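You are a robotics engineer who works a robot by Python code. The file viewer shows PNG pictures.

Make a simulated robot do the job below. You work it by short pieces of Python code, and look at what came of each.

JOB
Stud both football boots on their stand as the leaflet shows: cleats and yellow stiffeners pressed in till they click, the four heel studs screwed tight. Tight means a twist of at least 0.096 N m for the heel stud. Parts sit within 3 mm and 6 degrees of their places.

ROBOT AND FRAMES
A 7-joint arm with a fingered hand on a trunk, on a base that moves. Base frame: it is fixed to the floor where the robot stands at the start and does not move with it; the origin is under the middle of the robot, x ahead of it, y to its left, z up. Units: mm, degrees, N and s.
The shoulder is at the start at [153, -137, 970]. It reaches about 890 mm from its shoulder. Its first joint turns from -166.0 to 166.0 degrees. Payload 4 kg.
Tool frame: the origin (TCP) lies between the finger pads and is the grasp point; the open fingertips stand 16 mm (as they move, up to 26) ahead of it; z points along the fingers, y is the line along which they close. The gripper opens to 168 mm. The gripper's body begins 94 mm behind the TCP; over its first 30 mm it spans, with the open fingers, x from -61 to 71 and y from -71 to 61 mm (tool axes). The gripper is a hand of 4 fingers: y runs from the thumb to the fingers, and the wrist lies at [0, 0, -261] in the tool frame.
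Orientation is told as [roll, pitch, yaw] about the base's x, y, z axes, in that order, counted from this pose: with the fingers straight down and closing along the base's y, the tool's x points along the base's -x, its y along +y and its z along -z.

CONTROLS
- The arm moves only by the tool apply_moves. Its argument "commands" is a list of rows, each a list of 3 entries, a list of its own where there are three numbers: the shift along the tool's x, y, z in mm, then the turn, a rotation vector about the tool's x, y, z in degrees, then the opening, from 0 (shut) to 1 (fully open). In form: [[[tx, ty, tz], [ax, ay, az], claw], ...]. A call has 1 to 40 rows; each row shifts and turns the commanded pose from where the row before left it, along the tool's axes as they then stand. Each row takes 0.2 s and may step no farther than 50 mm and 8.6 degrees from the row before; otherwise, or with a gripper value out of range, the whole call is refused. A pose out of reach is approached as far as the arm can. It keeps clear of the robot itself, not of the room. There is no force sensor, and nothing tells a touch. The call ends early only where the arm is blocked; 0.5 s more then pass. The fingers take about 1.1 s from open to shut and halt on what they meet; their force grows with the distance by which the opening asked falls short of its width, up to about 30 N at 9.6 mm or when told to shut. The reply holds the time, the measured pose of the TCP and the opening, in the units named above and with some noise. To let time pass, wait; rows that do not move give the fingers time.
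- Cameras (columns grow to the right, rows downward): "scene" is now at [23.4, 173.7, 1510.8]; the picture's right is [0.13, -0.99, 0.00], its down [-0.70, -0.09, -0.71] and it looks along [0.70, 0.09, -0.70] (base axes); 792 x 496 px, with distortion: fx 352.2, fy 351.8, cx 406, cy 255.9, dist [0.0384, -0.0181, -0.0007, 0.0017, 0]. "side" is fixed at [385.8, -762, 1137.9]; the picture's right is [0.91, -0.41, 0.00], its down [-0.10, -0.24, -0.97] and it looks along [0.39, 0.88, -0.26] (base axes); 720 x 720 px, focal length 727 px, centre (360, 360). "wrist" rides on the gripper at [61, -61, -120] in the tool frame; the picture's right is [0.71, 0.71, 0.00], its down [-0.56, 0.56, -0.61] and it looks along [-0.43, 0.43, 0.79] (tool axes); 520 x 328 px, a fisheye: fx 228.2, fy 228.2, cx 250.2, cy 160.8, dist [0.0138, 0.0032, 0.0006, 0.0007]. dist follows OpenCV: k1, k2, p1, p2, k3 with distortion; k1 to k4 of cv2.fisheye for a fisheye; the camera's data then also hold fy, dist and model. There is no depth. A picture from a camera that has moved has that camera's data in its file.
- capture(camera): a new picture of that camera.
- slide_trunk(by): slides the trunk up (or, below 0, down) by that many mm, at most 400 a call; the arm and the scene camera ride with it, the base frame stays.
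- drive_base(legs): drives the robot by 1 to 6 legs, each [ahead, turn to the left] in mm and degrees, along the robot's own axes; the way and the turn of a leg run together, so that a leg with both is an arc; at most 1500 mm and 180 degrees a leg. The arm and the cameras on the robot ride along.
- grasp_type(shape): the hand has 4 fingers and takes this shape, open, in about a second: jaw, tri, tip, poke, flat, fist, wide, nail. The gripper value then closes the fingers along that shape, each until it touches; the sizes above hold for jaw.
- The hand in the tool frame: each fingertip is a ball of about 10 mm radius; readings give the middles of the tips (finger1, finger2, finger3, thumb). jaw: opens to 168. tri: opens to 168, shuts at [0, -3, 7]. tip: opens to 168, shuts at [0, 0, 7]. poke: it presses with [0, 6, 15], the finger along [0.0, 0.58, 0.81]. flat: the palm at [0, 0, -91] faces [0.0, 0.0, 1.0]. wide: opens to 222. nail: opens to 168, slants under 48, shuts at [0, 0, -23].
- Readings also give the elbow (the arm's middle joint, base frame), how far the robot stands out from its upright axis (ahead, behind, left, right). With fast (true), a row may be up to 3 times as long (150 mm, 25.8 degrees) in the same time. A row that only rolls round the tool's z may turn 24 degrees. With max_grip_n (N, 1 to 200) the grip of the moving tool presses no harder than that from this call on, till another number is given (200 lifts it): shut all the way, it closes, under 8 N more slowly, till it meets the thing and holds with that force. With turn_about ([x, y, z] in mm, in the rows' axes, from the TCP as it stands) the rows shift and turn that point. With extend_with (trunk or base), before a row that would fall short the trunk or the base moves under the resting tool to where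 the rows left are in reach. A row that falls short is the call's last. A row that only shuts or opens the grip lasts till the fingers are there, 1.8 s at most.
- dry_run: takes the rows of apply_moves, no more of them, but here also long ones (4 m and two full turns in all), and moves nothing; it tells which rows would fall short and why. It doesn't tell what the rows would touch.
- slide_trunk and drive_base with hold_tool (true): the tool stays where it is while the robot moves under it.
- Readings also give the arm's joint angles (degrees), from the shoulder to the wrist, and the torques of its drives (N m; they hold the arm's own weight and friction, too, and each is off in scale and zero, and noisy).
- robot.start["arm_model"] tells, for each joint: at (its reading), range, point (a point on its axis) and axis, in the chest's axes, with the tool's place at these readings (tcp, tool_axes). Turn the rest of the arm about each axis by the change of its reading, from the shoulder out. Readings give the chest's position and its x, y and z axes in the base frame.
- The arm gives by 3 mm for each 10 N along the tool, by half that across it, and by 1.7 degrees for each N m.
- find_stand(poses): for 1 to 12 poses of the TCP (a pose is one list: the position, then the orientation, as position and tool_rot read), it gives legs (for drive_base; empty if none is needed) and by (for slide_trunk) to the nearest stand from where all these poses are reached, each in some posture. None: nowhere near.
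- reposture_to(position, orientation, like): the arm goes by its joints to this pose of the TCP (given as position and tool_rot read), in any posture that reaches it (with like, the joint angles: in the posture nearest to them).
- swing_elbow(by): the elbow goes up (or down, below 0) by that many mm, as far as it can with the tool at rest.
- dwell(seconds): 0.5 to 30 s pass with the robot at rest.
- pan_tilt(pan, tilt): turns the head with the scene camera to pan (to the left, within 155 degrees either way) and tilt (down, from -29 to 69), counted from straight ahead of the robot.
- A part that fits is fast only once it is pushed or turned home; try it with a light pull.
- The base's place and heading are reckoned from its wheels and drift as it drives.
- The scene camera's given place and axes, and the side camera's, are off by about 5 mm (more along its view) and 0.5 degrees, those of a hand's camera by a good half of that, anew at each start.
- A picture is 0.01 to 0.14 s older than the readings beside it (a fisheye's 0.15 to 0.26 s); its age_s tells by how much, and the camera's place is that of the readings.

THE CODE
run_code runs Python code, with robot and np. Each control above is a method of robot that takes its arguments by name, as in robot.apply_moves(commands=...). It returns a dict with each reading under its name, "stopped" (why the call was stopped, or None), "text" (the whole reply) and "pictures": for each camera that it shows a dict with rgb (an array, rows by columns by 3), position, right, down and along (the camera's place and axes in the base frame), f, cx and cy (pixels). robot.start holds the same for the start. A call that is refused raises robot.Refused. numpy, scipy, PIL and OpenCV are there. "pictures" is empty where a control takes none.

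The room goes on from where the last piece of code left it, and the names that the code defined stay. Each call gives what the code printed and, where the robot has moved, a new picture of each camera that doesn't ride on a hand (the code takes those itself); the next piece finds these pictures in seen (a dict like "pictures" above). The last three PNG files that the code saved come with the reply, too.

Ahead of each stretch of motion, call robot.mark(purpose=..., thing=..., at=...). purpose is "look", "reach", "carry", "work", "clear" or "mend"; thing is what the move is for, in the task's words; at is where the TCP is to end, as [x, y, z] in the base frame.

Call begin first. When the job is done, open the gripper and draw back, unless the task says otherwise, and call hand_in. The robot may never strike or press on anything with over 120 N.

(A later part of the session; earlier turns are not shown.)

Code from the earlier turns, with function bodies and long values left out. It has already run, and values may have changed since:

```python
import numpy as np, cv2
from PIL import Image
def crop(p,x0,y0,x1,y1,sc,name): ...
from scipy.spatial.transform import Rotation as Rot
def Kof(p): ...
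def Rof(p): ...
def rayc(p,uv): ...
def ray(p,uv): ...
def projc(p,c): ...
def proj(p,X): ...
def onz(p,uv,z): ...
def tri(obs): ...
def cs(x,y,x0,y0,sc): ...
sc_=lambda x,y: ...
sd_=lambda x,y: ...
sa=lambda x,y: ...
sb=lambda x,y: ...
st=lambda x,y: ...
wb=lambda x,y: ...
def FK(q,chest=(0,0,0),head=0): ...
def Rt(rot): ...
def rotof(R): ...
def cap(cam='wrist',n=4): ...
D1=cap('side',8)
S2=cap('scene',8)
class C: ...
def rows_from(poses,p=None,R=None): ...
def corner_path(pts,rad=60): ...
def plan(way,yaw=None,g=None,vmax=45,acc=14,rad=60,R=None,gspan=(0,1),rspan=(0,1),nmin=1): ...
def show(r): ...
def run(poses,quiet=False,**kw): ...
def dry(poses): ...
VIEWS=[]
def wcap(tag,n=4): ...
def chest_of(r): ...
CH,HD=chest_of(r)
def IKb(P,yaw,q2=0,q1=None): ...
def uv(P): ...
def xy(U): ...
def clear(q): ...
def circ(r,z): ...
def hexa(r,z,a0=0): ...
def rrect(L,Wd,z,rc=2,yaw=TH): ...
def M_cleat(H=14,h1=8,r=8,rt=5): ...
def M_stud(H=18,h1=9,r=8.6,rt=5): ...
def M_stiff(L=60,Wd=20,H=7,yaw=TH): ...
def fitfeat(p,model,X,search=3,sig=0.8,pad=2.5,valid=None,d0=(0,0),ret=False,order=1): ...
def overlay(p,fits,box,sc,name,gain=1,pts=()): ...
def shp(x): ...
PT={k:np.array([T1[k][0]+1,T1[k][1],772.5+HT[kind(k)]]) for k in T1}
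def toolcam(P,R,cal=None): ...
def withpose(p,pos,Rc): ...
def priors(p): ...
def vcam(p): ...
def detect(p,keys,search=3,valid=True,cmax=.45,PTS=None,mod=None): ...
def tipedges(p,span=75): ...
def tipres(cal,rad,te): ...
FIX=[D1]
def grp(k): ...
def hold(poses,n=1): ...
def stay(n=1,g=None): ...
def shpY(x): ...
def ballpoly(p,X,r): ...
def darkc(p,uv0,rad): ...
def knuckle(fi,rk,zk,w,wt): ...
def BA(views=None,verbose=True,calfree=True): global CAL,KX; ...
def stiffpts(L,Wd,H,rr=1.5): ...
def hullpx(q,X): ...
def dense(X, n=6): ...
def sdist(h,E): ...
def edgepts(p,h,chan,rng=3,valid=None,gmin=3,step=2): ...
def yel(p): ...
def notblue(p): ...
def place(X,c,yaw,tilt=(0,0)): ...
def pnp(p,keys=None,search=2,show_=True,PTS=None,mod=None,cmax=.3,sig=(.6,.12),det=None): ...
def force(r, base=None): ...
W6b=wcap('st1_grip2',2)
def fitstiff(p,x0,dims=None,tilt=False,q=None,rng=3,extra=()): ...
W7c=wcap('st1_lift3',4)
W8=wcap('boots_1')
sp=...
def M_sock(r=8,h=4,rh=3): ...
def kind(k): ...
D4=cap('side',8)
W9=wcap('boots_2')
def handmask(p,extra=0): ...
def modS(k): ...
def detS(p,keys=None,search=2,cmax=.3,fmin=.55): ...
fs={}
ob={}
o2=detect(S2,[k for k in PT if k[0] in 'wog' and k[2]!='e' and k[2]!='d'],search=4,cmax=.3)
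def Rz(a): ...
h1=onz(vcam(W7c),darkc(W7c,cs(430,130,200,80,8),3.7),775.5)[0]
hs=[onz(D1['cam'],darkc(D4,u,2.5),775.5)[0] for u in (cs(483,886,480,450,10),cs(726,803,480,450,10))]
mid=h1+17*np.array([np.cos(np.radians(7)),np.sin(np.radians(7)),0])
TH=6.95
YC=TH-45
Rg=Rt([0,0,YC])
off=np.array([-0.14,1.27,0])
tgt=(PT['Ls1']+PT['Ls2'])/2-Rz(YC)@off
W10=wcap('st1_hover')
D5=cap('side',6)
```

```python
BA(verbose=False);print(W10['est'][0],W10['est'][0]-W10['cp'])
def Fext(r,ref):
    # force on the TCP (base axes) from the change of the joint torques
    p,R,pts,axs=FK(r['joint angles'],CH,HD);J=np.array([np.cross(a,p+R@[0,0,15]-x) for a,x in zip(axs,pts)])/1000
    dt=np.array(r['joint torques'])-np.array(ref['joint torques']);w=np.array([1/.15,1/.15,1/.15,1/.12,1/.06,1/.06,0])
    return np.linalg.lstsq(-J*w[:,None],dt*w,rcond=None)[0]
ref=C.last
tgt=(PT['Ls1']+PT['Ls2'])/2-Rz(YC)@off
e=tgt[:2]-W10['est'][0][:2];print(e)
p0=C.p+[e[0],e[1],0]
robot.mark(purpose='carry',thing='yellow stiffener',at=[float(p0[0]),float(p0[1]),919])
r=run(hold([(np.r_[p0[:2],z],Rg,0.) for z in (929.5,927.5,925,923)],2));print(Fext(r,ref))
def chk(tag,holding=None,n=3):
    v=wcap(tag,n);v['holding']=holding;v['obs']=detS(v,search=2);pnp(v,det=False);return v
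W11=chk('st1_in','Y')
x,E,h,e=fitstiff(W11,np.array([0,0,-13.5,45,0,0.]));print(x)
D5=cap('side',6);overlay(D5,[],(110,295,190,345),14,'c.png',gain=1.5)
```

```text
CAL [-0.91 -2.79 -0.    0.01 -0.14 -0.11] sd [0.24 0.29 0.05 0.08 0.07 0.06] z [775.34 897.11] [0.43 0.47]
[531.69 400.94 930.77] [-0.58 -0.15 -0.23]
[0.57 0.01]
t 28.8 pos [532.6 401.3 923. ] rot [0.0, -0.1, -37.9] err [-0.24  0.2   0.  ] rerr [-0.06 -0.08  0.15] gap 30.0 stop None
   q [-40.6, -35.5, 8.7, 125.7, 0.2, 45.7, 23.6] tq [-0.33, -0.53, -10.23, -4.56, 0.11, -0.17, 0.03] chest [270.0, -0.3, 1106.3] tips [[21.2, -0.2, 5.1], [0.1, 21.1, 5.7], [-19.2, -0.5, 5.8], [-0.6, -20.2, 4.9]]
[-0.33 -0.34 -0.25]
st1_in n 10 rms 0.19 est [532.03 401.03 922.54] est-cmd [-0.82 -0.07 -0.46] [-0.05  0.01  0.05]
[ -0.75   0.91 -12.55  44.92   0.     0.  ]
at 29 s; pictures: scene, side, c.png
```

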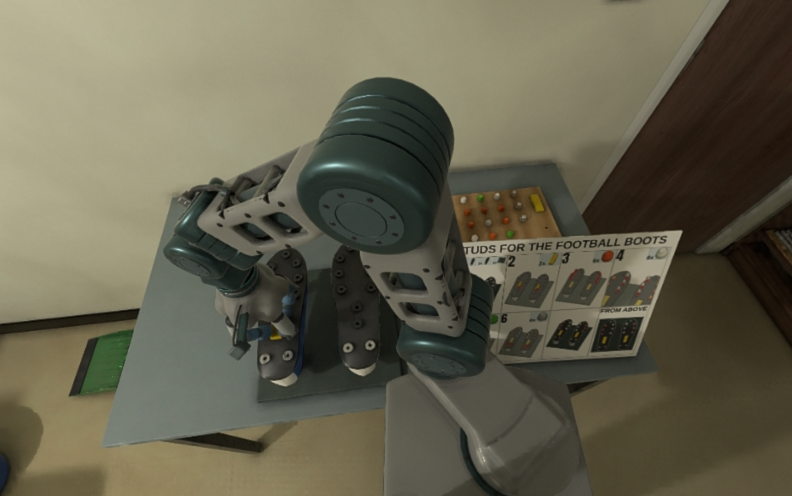

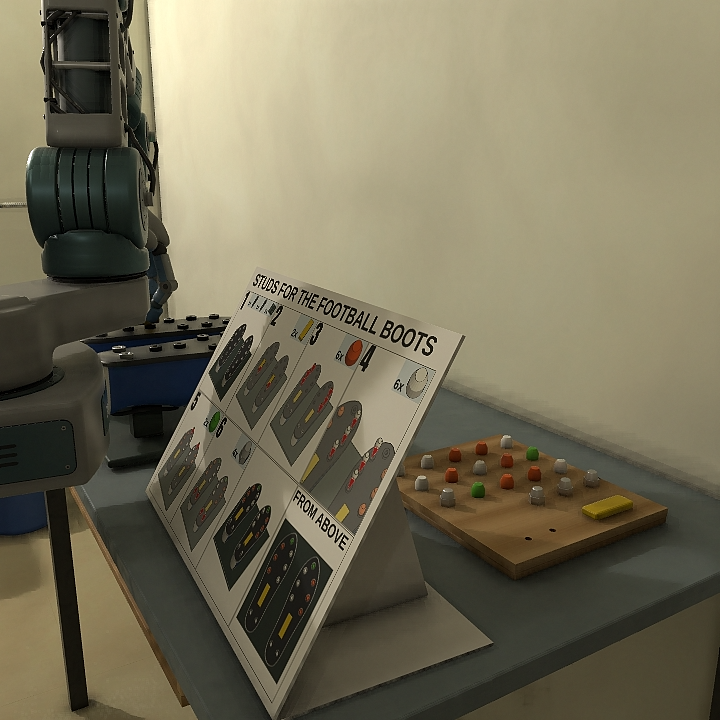

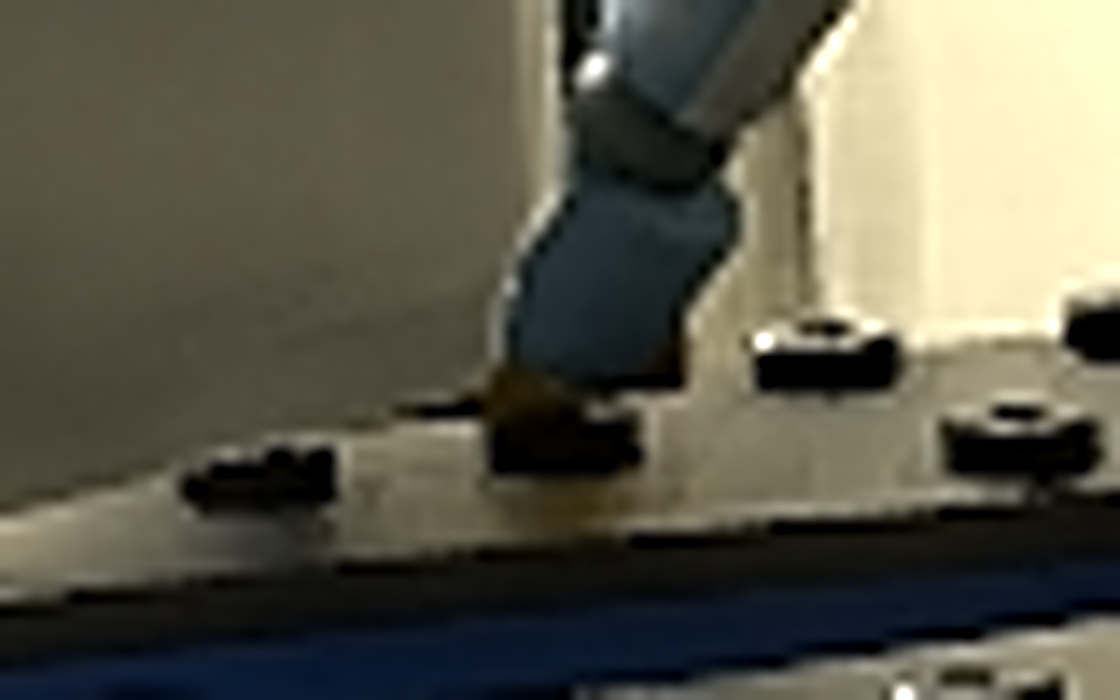

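```python
robot.mark(purpose='work',thing='yellow stiffener',at=[float(p0[0]),float(p0[1]),912])
for z in (919.5,916.5,913.5,910.5):
    r=run(hold([(np.r_[p0[:2],z],Rg,0.)],1),quiet=True);F=Fext(r,ref)
    v=chk('press %.1f'%z,'Y',2);VIEWS.pop();x,E,h,e=fitstiff(v,np.array([0,0,-12,45,0,0.]))
    print('   F',F,'meas z',r['position'][2],'stiff',x[:4],'top z %.2f'%(v['est'][0][2]+x[2]),r['fingertips'],r['finger_gap'])
    if F[2]>32: break
D5=cap('side',6);overlay(D5,[],(110,295,190,345),14,'c.png',gain=1.5)
overlay(v,[[h]],(200,80,310,200),8,'a.png',gain=1.3,pts=E)
```

```text
press 919.5 n 11 rms 0.14 est [531.93 400.9  921.48] est-cmd [-0.92 -0.2   1.98] [ 0.04 -0.08  0.13]
   F [-0.8  -1.2   3.96] meas z 921.8 stiff [ -0.96   0.62 -11.6   44.58] top z 909.88 [[21.2, -0.2, 5.1], [0.1, 21.1, 5.7], [-19.2, -0.5, 5.8], [-0.6, -20.2, 4.9]] 30.1
press 916.5 n 11 rms 0.19 est [531.74 400.78 920.62] est-cmd [-1.11 -0.31  4.12] [0.07 0.04 0.11]
   F [-0.24 -1.69 10.33] meas z 921.7 stiff [ -0.54   1.18 -13.21  45.07] top z 907.41 [[21.2, -0.2, 5.1], [0.1, 21.1, 5.7], [-19.2, -0.5, 5.8], [-0.6, -20.2, 4.9]] 29.8
press 913.5 n 11 rms 0.18 est [531.71 400.7  920.47] est-cmd [-1.13 -0.4   6.97] [0.13 0.04 0.16]
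   F [-2.24 -3.78 23.81] meas z 921.4 stiff [ -0.92   0.71 -11.64  44.8 ] top z 908.82 [[21.2, -0.2, 5.1], [0.1, 21.1, 5.7], [-19.2, -0.5, 5.8], [-0.6, -20.2, 4.9]] 30.7
press 910.5 n 11 rms 0.71 est [531.68 400.74 920.14] est-cmd [-1.17 -0.36  9.64] [0.14 0.06 0.16]
   F [-2.22 -3.5  26.29] meas z 921.3 stiff [ -0.75   0.96 -12.26  44.96] top z 907.88 [[21.2, -0.2, 5.1], [0.1, 21.1, 5.7], [-19.2, -0.5, 5.8], [-0.6, -20.2, 4.9]] 30.8
at 31 s; pictures: scene, side, c.png, a.png
```

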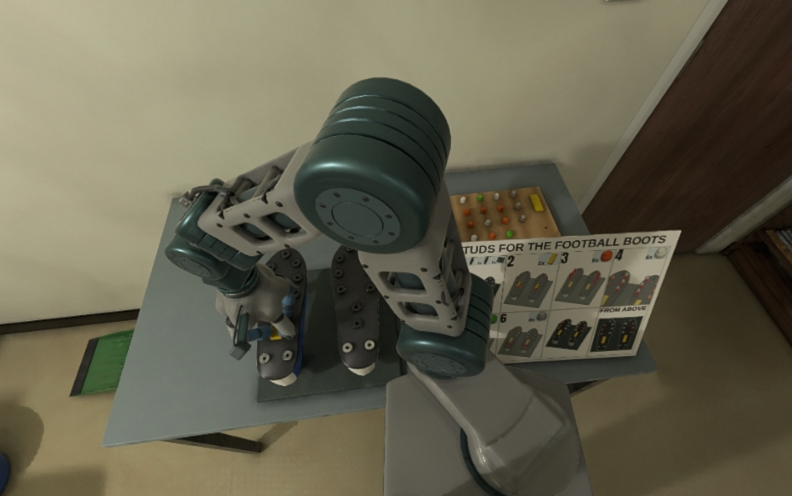

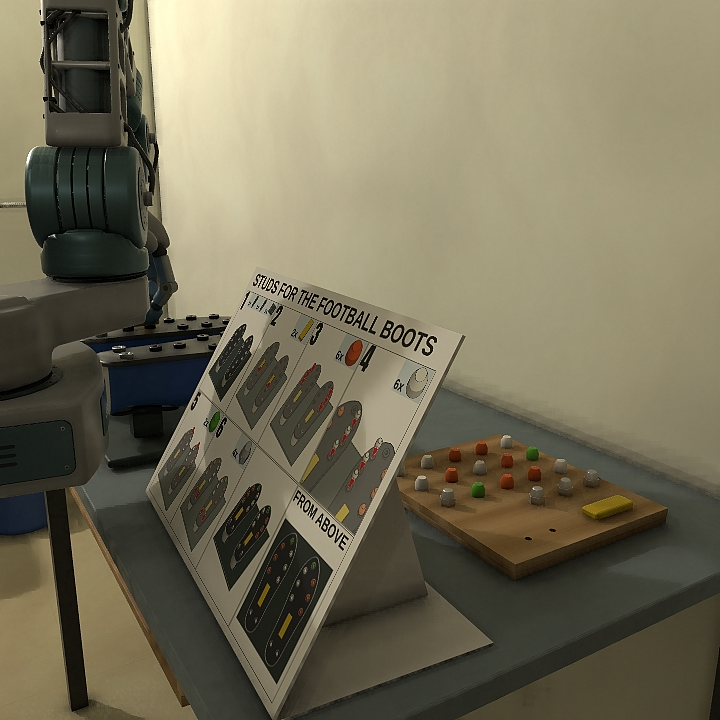

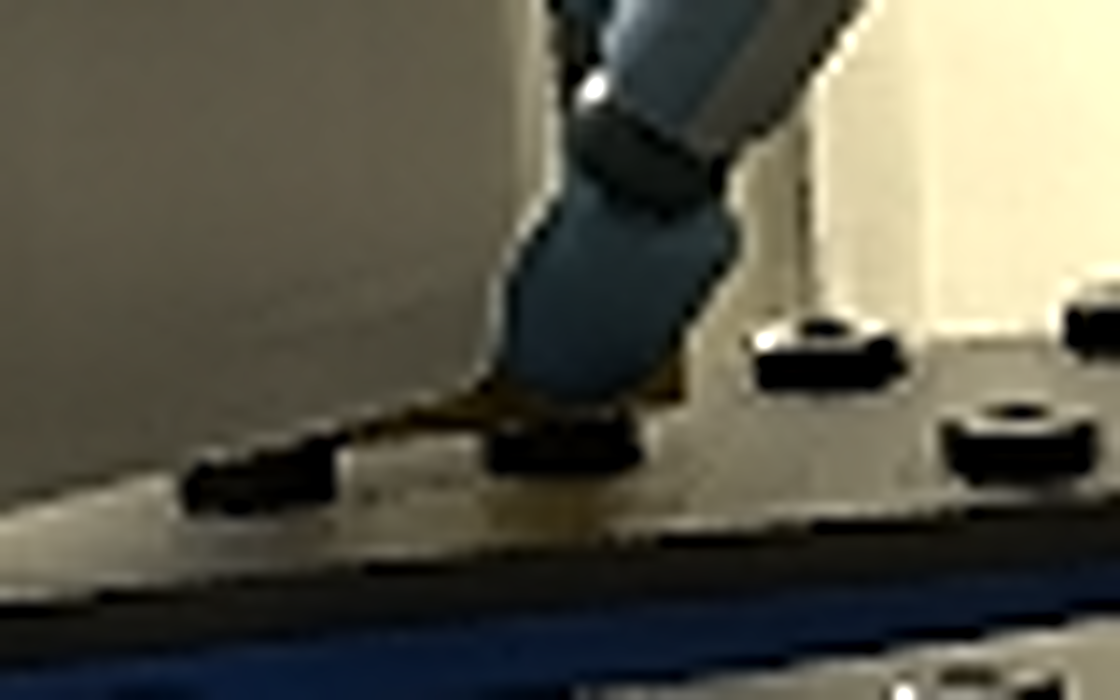

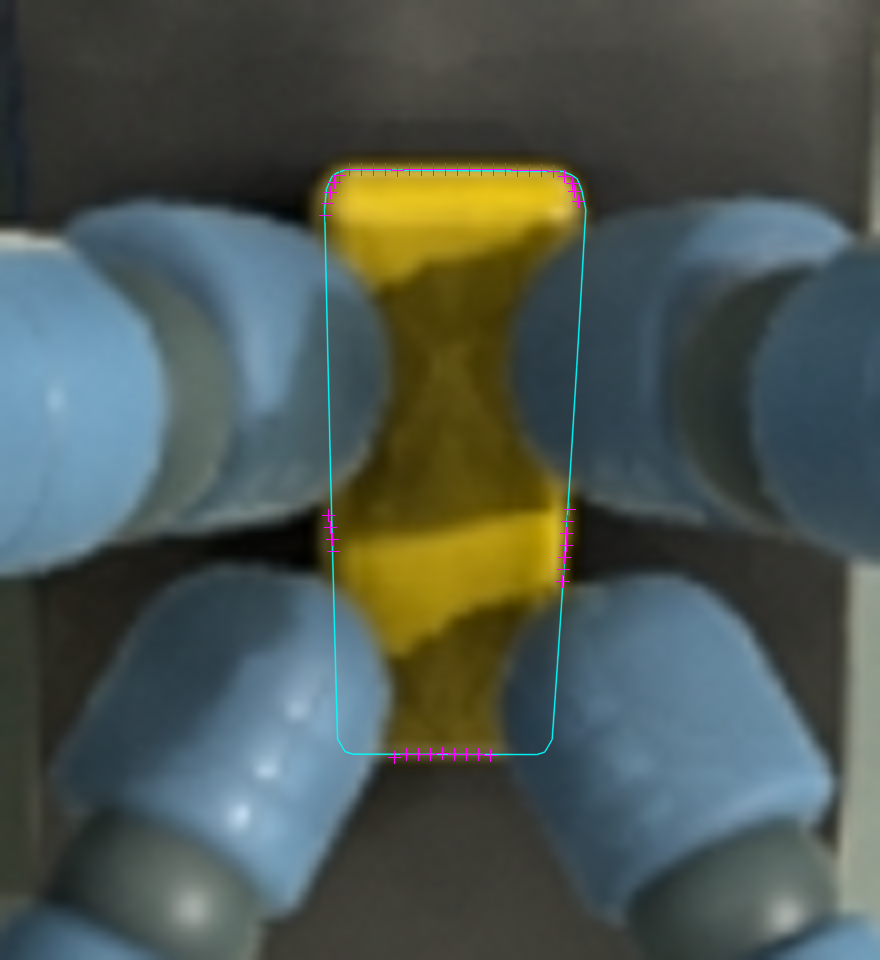

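```python
mid=(PT['Ls1']+PT['Ls2'])/2
def stiffwire(c,zb,H=8):
    return [place(rrect(60,22,0,1,0),np.r_[c[:2],zb],TH),place(rrect(60,22,0,1,0),np.r_[c[:2],zb+H],TH)]
Dc=D1['cam']
D5=cap('side',12)
overlay(D5,[[proj(Dc,m) for m in stiffwire(mid,897.1)]+[proj(Dc,circ(8.7,0)+PT[k]) for k in('Ls1','Ls2','Lo1')]],(118,310,178,338),24,'a.png',gain=2.5)
overlay(D5,[],(118,310,178,338),24,'b.png',gain=2.5)
S3=cap('scene',8);overlay(S3,[],(250,300,310,370),14,'c.png',gain=1.8)
```

```text
at 31 s; pictures: a.png, b.png, c.png
```

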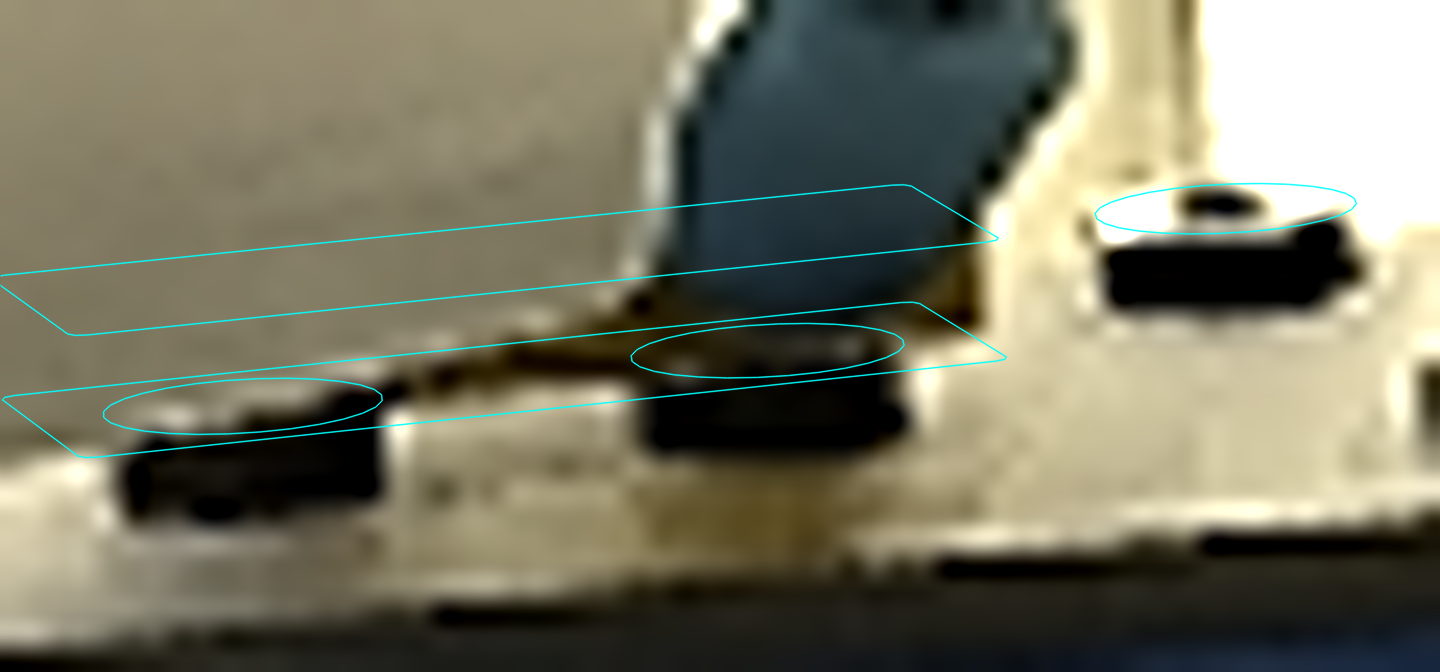

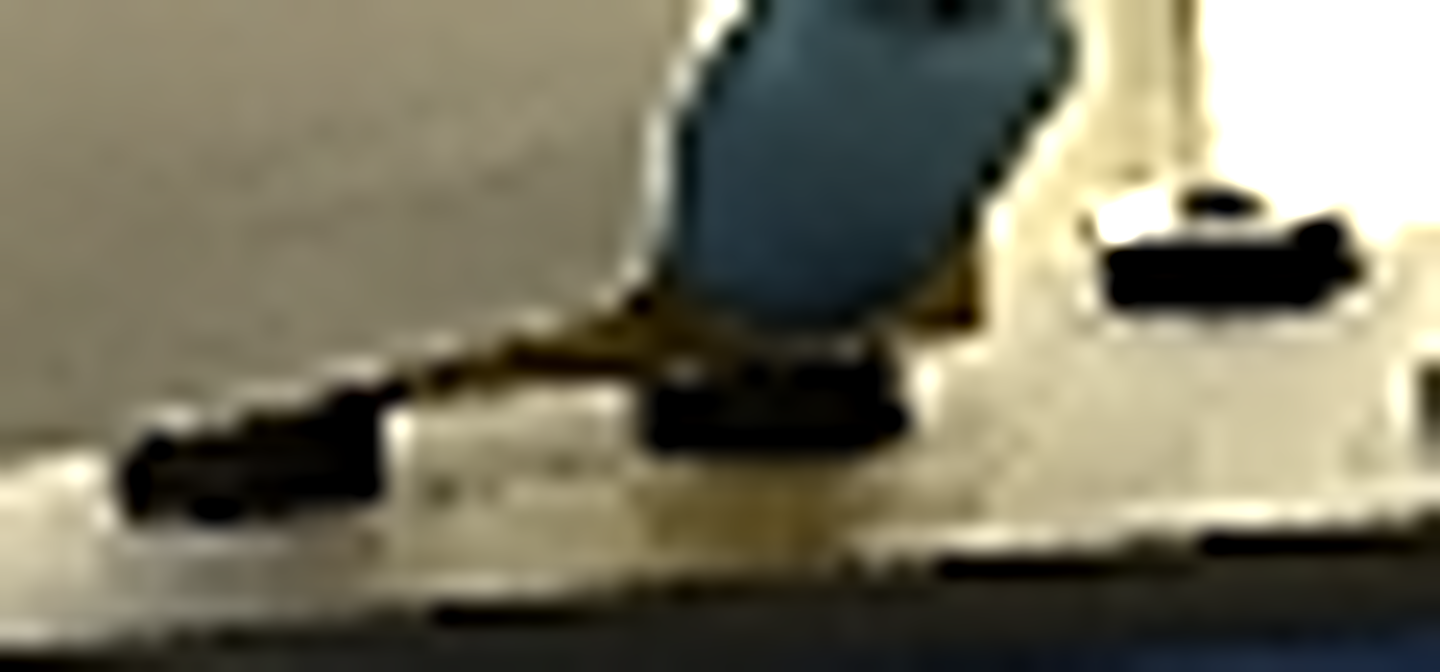

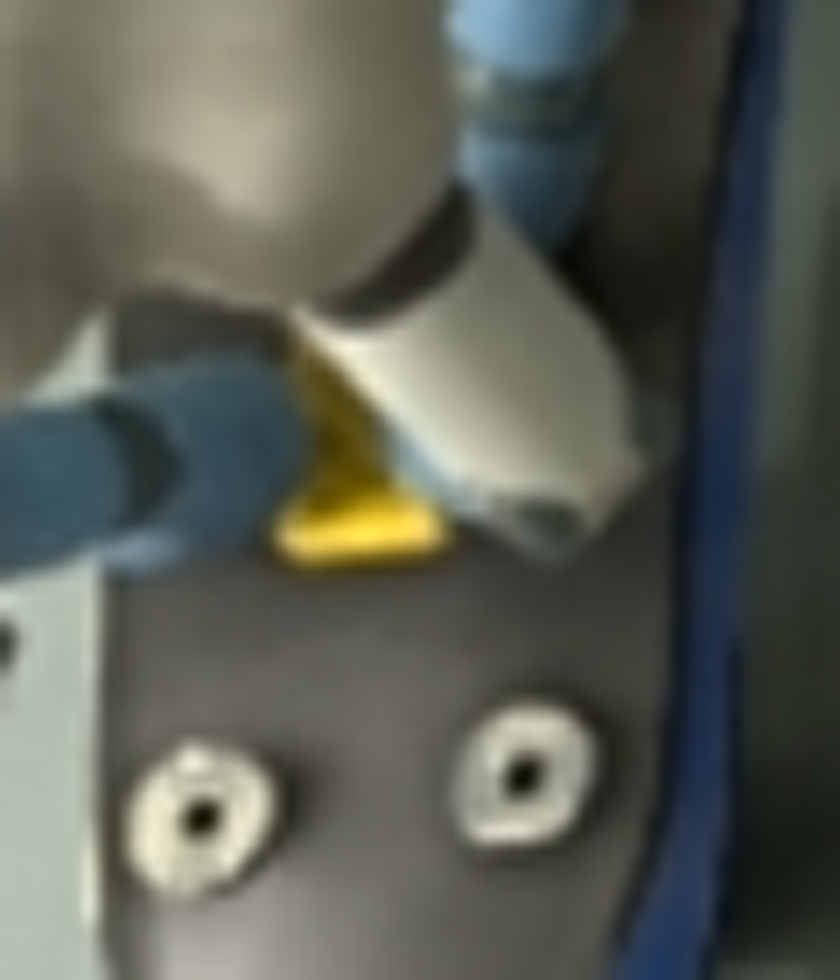

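```python
robot.mark(purpose='work',thing='yellow stiffener',at=[float(p0[0]),float(p0[1]),903])
zprev=920.1
for z in (907.5,904.5,901.5):
    r=run(hold([(np.r_[p0[:2],z],Rg,0.)],2),quiet=True);F=Fext(r,ref)
    v=chk('press %.1f'%z,'Y',2);VIEWS.pop();x,E,h,e=fitstiff(v,np.array([0,0,-12,45,0,0.]))
    print('   F',F,'meas z',r['position'][2],'stiff',x[:4],'top z %.2f'%(v['est'][0][2]+x[2]),r['fingertips'],r['finger_gap'])
    if F[2]>58 or v['est'][0][2]<zprev-1.2: break
    zprev=v['est'][0][2]
D5=cap('side',12)
overlay(D5,[[proj(Dc,m) for m in stiffwire(mid,897.1)]+[proj(Dc,circ(8.7,0)+PT[k]) for k in('Ls1','Ls2','Lo1')]],(118,310,178,338),24,'a.png',gain=2.5)
overlay(v,[[h]],(200,80,310,200),8,'b.png',gain=1.3,pts=E)
```

```text
press 907.5 n 7 rms 1.09 est [531.45 401.12 917.63] est-cmd [-1.4   0.03 10.13] [0.18 0.1  0.85]
   F [-2.37 -4.38 33.86] meas z 920.8 stiff [ -0.76   0.89 -12.01  45.09] top z 905.62 [[21.2, -0.2, 5.1], [-0.9, 20.5, 4.1], [-20.2, -0.1, 3.7], [-0.6, -20.2, 4.9]] 31.2
at 32 s; pictures: scene, side, a.png, b.png
```

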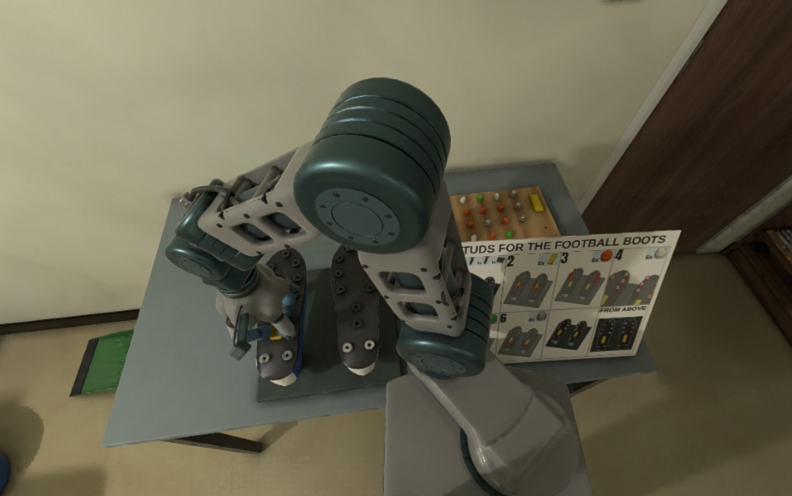

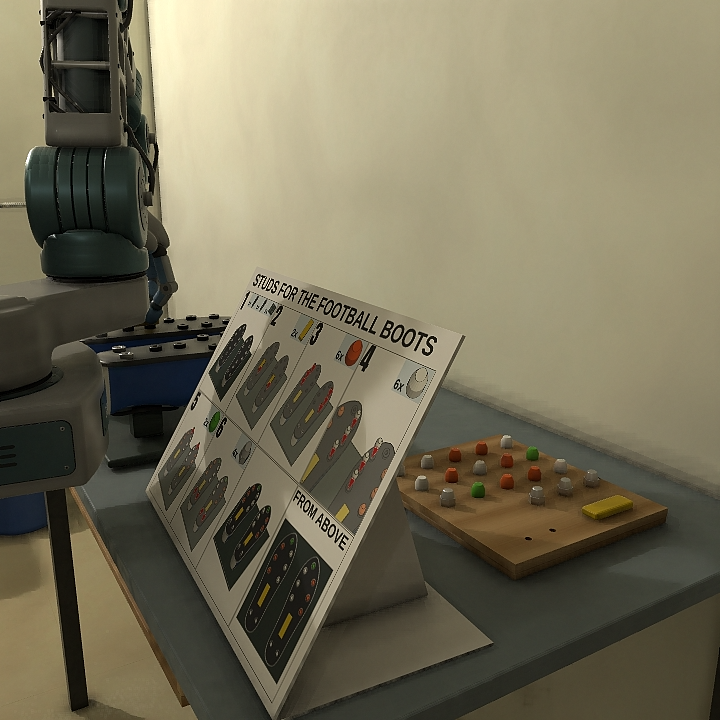

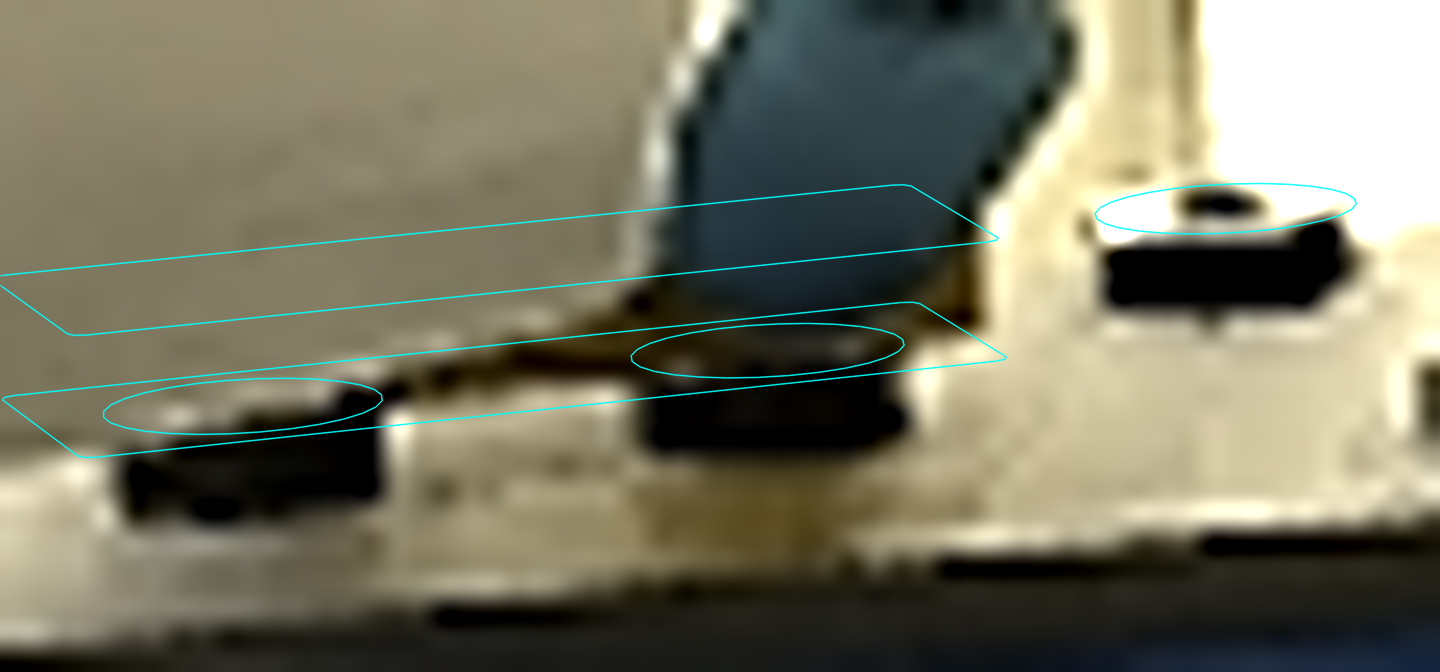

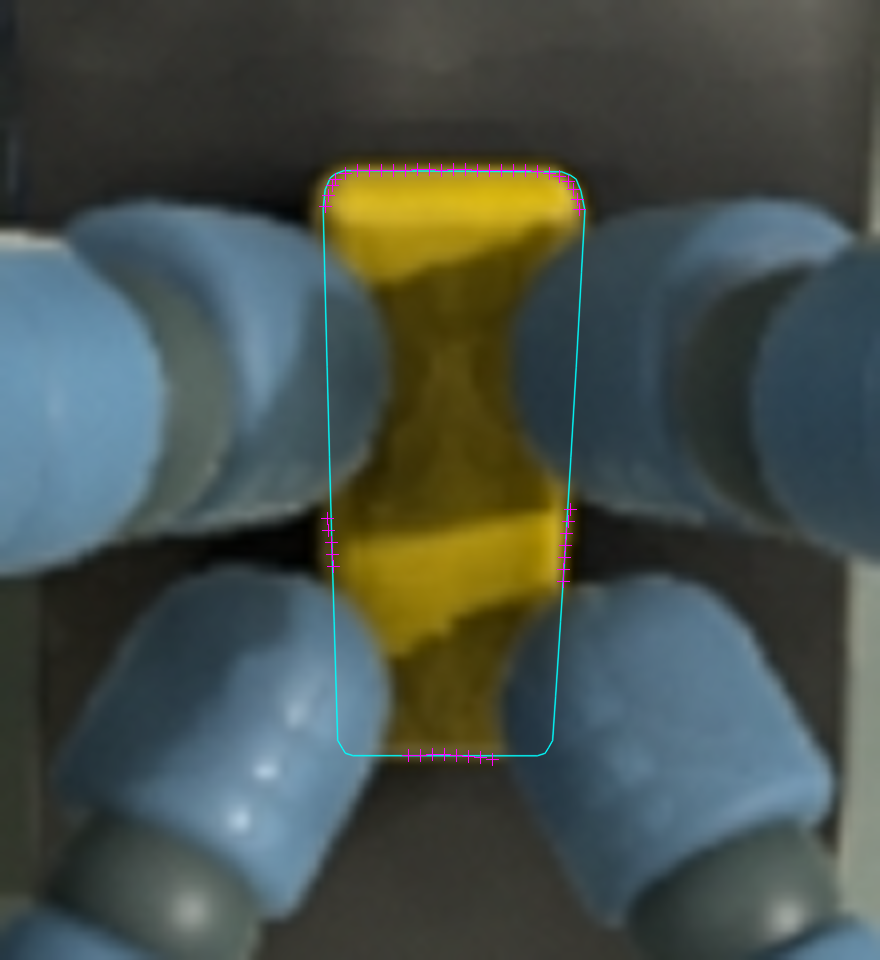

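```python
def chk(tag,holding=None,n=3,contact=False,keep=False,show_=True):
    v=wcap(tag,n);v['holding']=holding;v['nocmd']=contact
    if not keep: VIEWS.pop()
    v['obs']=detS(v,search=2);pnp(v,det=False,show_=False,sig=(1.0,.15) if contact else (.6,.12))
    v['obs']=detS(v,search=1);pnp(v,det=False,show_=show_,sig=(1.0,.15) if contact else (.6,.12));return v
VIEWS.remove(W11) if any(v is W11 for v in VIEWS) and False else None
v=chk('now','Y',3,True)
for z in (904.5,901.5):
    r=run(hold([(np.r_[p0[:2],z],Rg,0.)],2),quiet=True);F=Fext(r,ref)
    v=chk('press %.1f'%z,'Y',3,True);x,E,h,e=fitstiff(v,np.array([0,0,-12,45,0,0.]))
    print('   F',F,'meas z',r['position'][2],'stiff',x[:4],'top z %.2f'%(v['est'][0][2]+x[2]),r['fingertips'],r['finger_gap'])
    if F[2]>58: break
D5=cap('side',12)
overlay(D5,[[proj(Dc,m) for m in stiffwire(mid,897.1)]+[proj(Dc,circ(8.7,0)+PT[k]) for k in('Ls1','Ls2','Lo1')]],(118,310,178,338),24,'a.png',gain=2.5)
overlay(v,[[h]],(200,80,310,200),8,'b.png',gain=1.3,pts=E)
```

```text
now n 10 rms 0.10 est [531.7  400.66 920.08] est-cmd [-1.14 -0.43 12.58] [ 0.43 -0.06  0.16]
press 904.5 n 10 rms 0.11 est [531.65 400.62 919.82] est-cmd [-1.19 -0.48 15.32] [ 0.57 -0.12  0.11]
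   F [-0.67 -5.08 41.88] meas z 920.5 stiff [ -0.45   1.17 -12.48  45.44] top z 907.34 [[21.2, -0.2, 5.1], [-0.9, 20.5, 4.1], [-20.2, -0.1, 3.7], [-0.6, -20.2, 4.9]] 32.1
press 901.5 n 10 rms 0.15 est [531.66 400.67 919.37] est-cmd [-1.18 -0.42 17.87] [ 0.62 -0.12  0.16]
   F [-2.05 -5.58 47.5 ] meas z 919.9 stiff [ -0.4    1.21 -11.94  45.09] top z 907.42 [[21.2, -0.2, 5.1], [-0.9, 20.5, 4.1], [-20.2, -0.1, 3.7], [-0.6, -20.2, 4.9]] 32.8
at 33 s; pictures: scene, side, a.png, b.png
```

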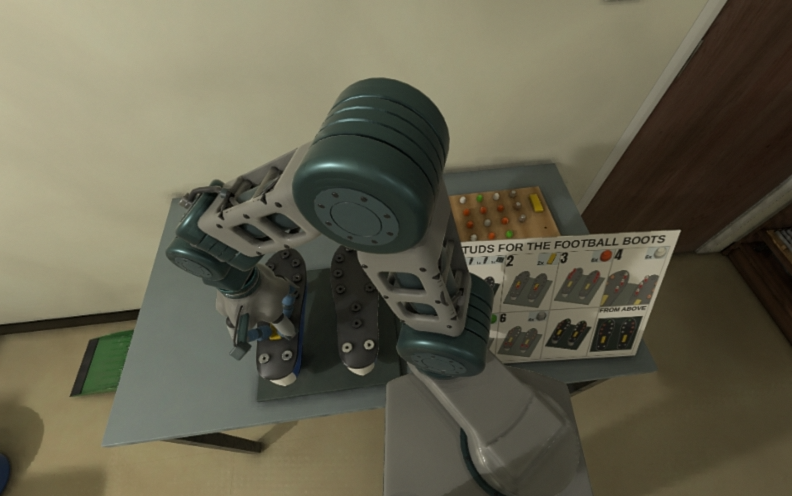

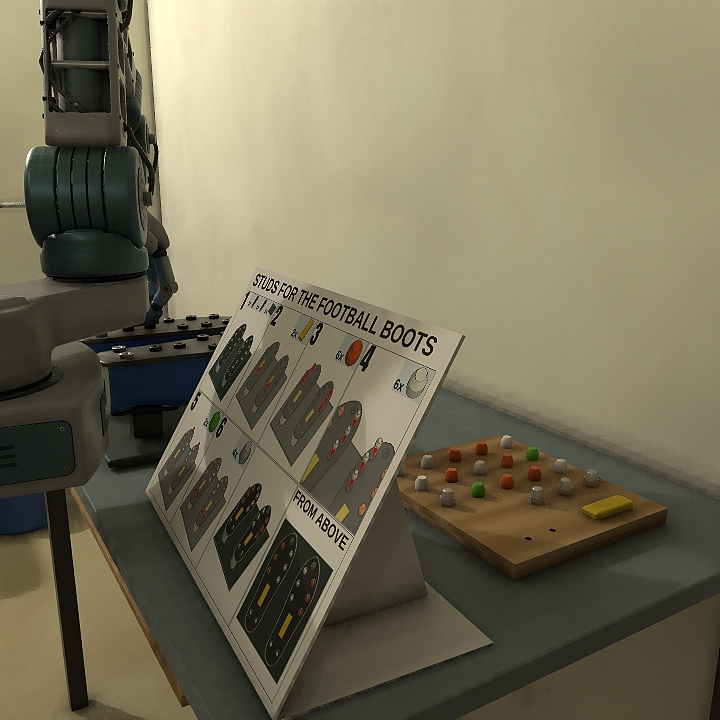

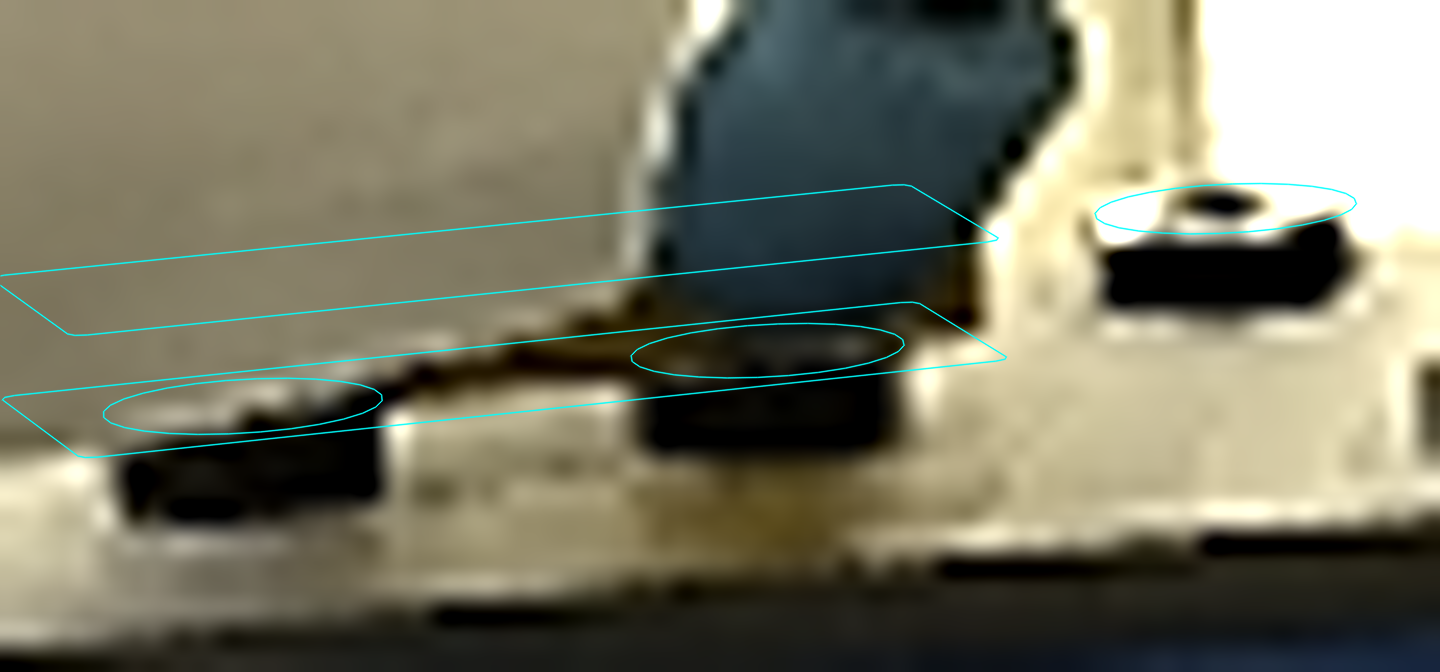

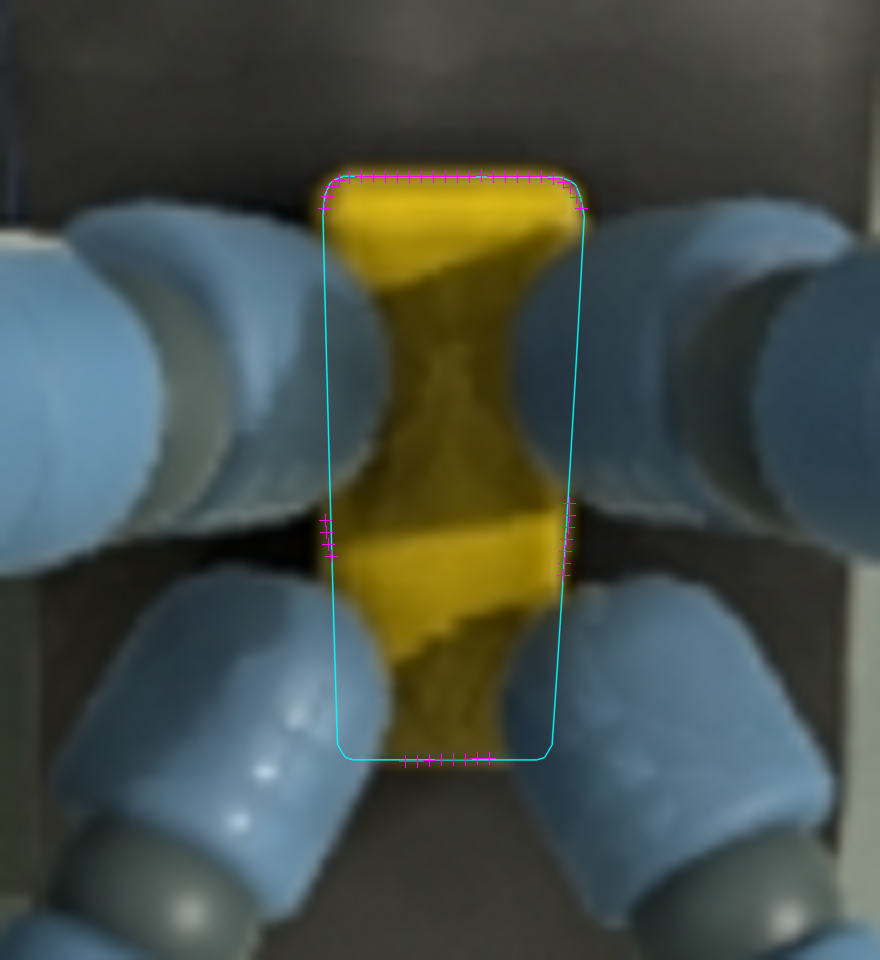

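```python
robot.mark(purpose='work',thing='yellow stiffener (light pull)',at=[float(p0[0]),float(p0[1]),924])
r=run(hold([(np.r_[p0[:2],z],Rg,0.) for z in (909,916,921,924)],2));F=Fext(r,ref)
v=chk('pull','Y',3,True);x,E,h,e=fitstiff(v,np.array([0,0,-13,45,0,0.]))
print('   F',F,'meas z',r['position'][2],'stiff',x[:4],'top z %.2f'%(v['est'][0][2]+x[2]),r['fingertips'],r['finger_gap'])
D5=cap('side',12)
overlay(D5,[[proj(Dc,m) for m in stiffwire(mid,897.1)]+[proj(Dc,circ(8.7,0)+PT[k]) for k in('Ls1','Ls2','Lo1')]],(118,310,178,338),24,'a.png',gain=2.5)
overlay(v,[[h]],(200,80,310,200),8,'b.png',gain=1.3,pts=E)
```

```text
t 34.2 pos [533.7 401.8 924.1] rot [-0.1, 0.0, -37.9] err [0.86 0.7  0.1 ] rerr [-0.08  0.06  0.15] gap 31.0 stop None
   q [-40.5, -35.4, 8.8, 125.5, -0.1, 45.8, 23.5] tq [-0.16, -0.62, -10.35, -4.84, -0.01, -0.15, 0.04] chest [270.0, -1.3, 1105.5] tips [[21.2, -0.2, 5.1], [-0.9, 20.5, 4.1], [-19.9, 0.2, 4.4], [-0.6, -20.2, 4.9]]
pull n 10 rms 0.49 est [532.1  401.   921.57] est-cmd [-0.74 -0.1  -2.43] [-0.37  0.05  0.34]
   F [-0.12 -0.38 -1.06] meas z 924.1 stiff [ -0.77   0.87 -12.01  45.16] top z 909.55 [[21.2, -0.2, 5.1], [-0.9, 20.5, 4.1], [-19.9, 0.2, 4.4], [-0.6, -20.2, 4.9]] 31.0
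at 34 s; pictures: scene, side, a.png, b.png
```

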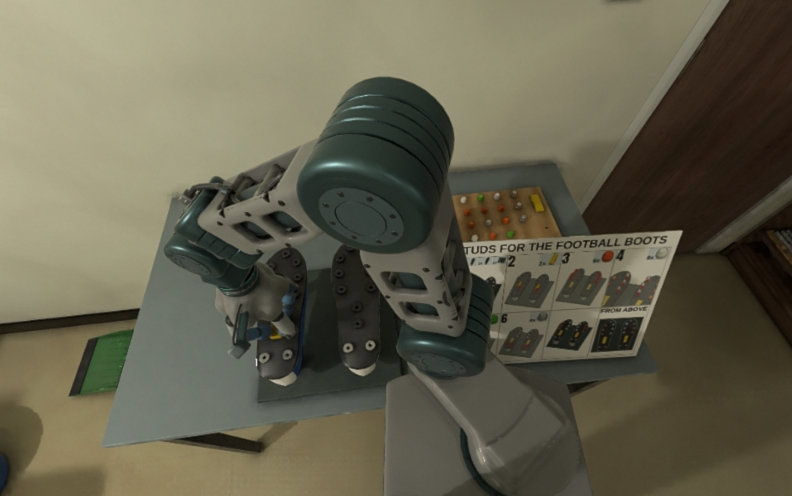

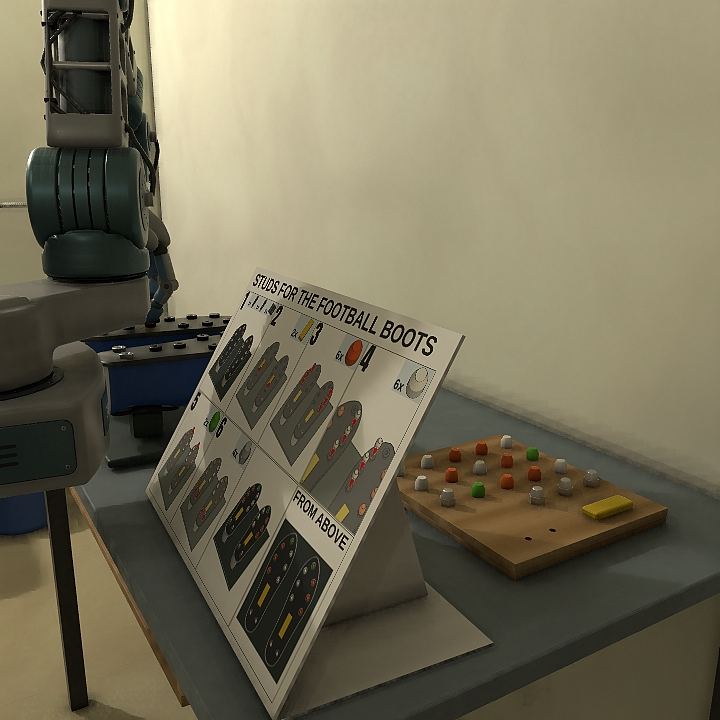

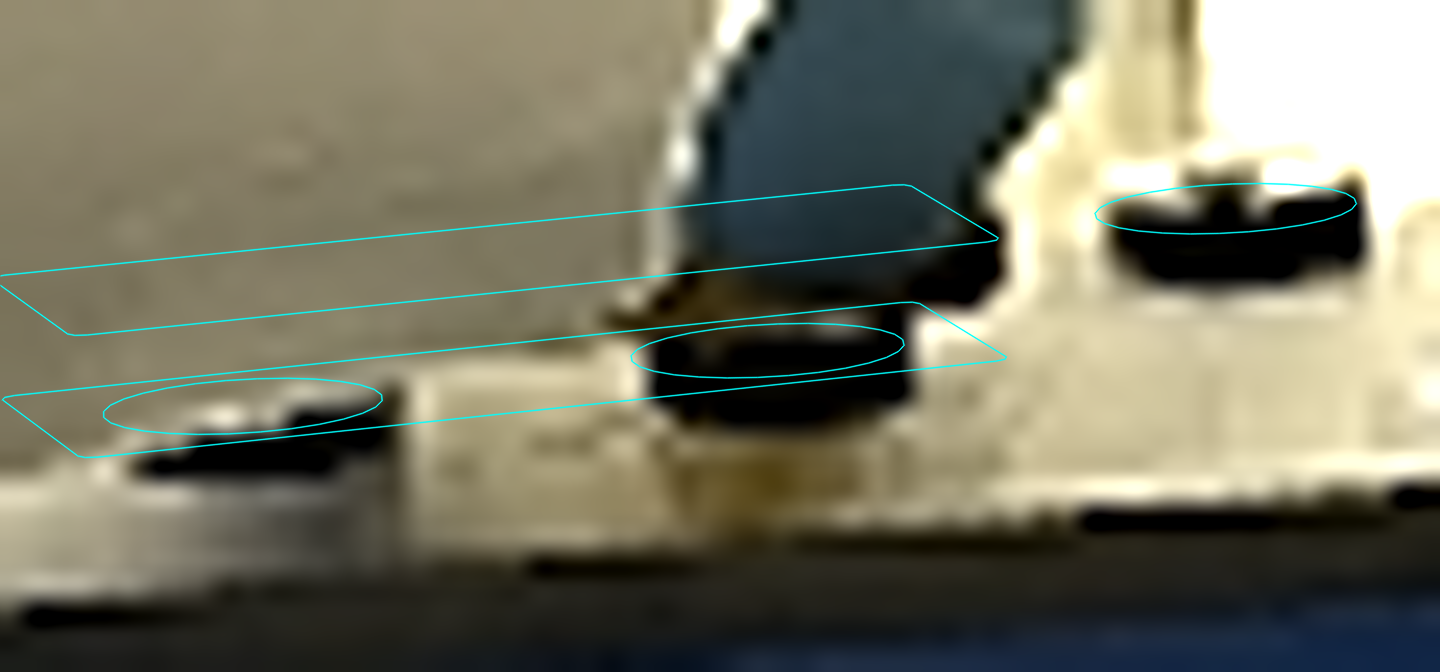

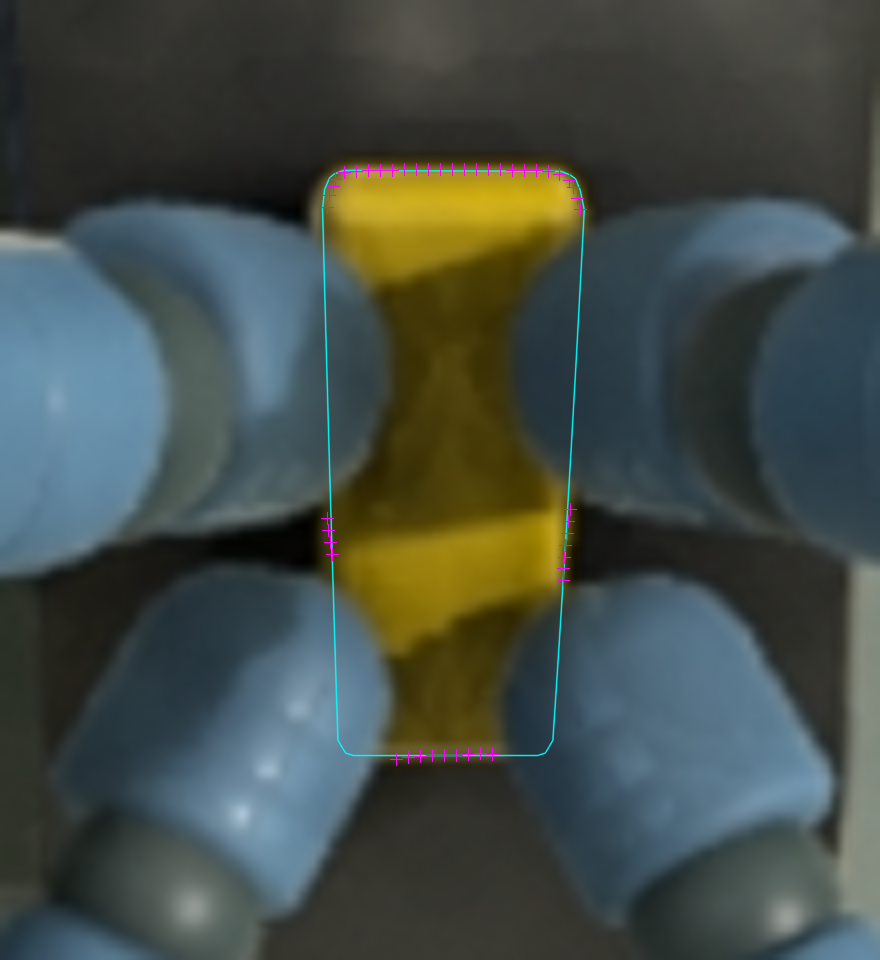

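```python
a=cv2.resize(D4['rgbf'][305:480,95:240],None,fx=5,fy=5,interpolation=cv2.INTER_CUBIC);b=cv2.resize(D5['rgbf'][305:480,95:240],None,fx=5,fy=5,interpolation=cv2.INTER_CUBIC)
Image.fromarray(np.clip(np.hstack([a*2,128+(b-a)*4]),0,255).astype(np.uint8)).save('a.png')
print({k:(proj(vcam(v),PT[k])[0]-f['uv']).round(1).tolist() for k,f in v['obs'].items()})
robot.mark(purpose='clear',thing='yellow stiffener',at=[float(p0[0]),float(p0[1]),965])
r=run(hold([(np.r_[p0[:2],z],Rg,0.) for z in (922,920.3)],1));print(Fext(r,ref))
v=chk('down','Y',3,True)
print({k:(proj(vcam(v),PT[k])[0]-f['uv']).round(1).tolist() for k,f in v['obs'].items()})
```

```text
{'Lh1': [-0.0, -0.8], 'Lh2': [0.7, -1.2], 'Rh1': [0.1, 0.4], 'Rs1': [0.0, 0.6], 'Rs2': [0.1, 0.2], 'Lo3': [-0.7, 0.3], 'Li3': [-0.6, -0.2], 'Lt': [-0.8, -0.1], 'Ro1': [0.2, 0.2], 'Ro2': [0.3, 0.1]}
t 34.9 pos [532.4 402.7 919.9] rot [0.0, -0.1, -37.9] err [-0.44  1.6  -0.4 ] rerr [-0.06 -0.08  0.15] gap 30.7 stop None
   q [-40.6, -35.5, 9.2, 125.6, 0.1, 45.3, 23.5] tq [-0.14, -0.59, -10.18, -4.42, 0.43, -0.39, 0.08] chest [269.6, -1.6, 1105.6] tips [[21.2, -0.2, 5.1], [-0.9, 20.5, 4.1], [-19.9, 0.2, 4.4], [-0.6, -20.2, 4.9]]
[-1.32 -0.77  0.96]
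down n 10 rms 0.50 est [532.21 400.99 920.8 ] est-cmd [-0.64 -0.1   0.5 ] [-0.17 -0.1   0.32]
{'Lh1': [0.2, -0.7], 'Lh2': [0.2, -1.1], 'Rh1': [0.1, 0.4], 'Rs1': [-0.1, 0.6], 'Rs2': [0.1, 0.3], 'Lo3': [-1.0, 0.4], 'Li3': [-0.7, -0.2], 'Lt': [-0.7, -0.0], 'Ro1': [0.4, 0.1], 'Ro2': [0.4, -0.1]}
at 35 s; pictures: scene, side, a.png
```

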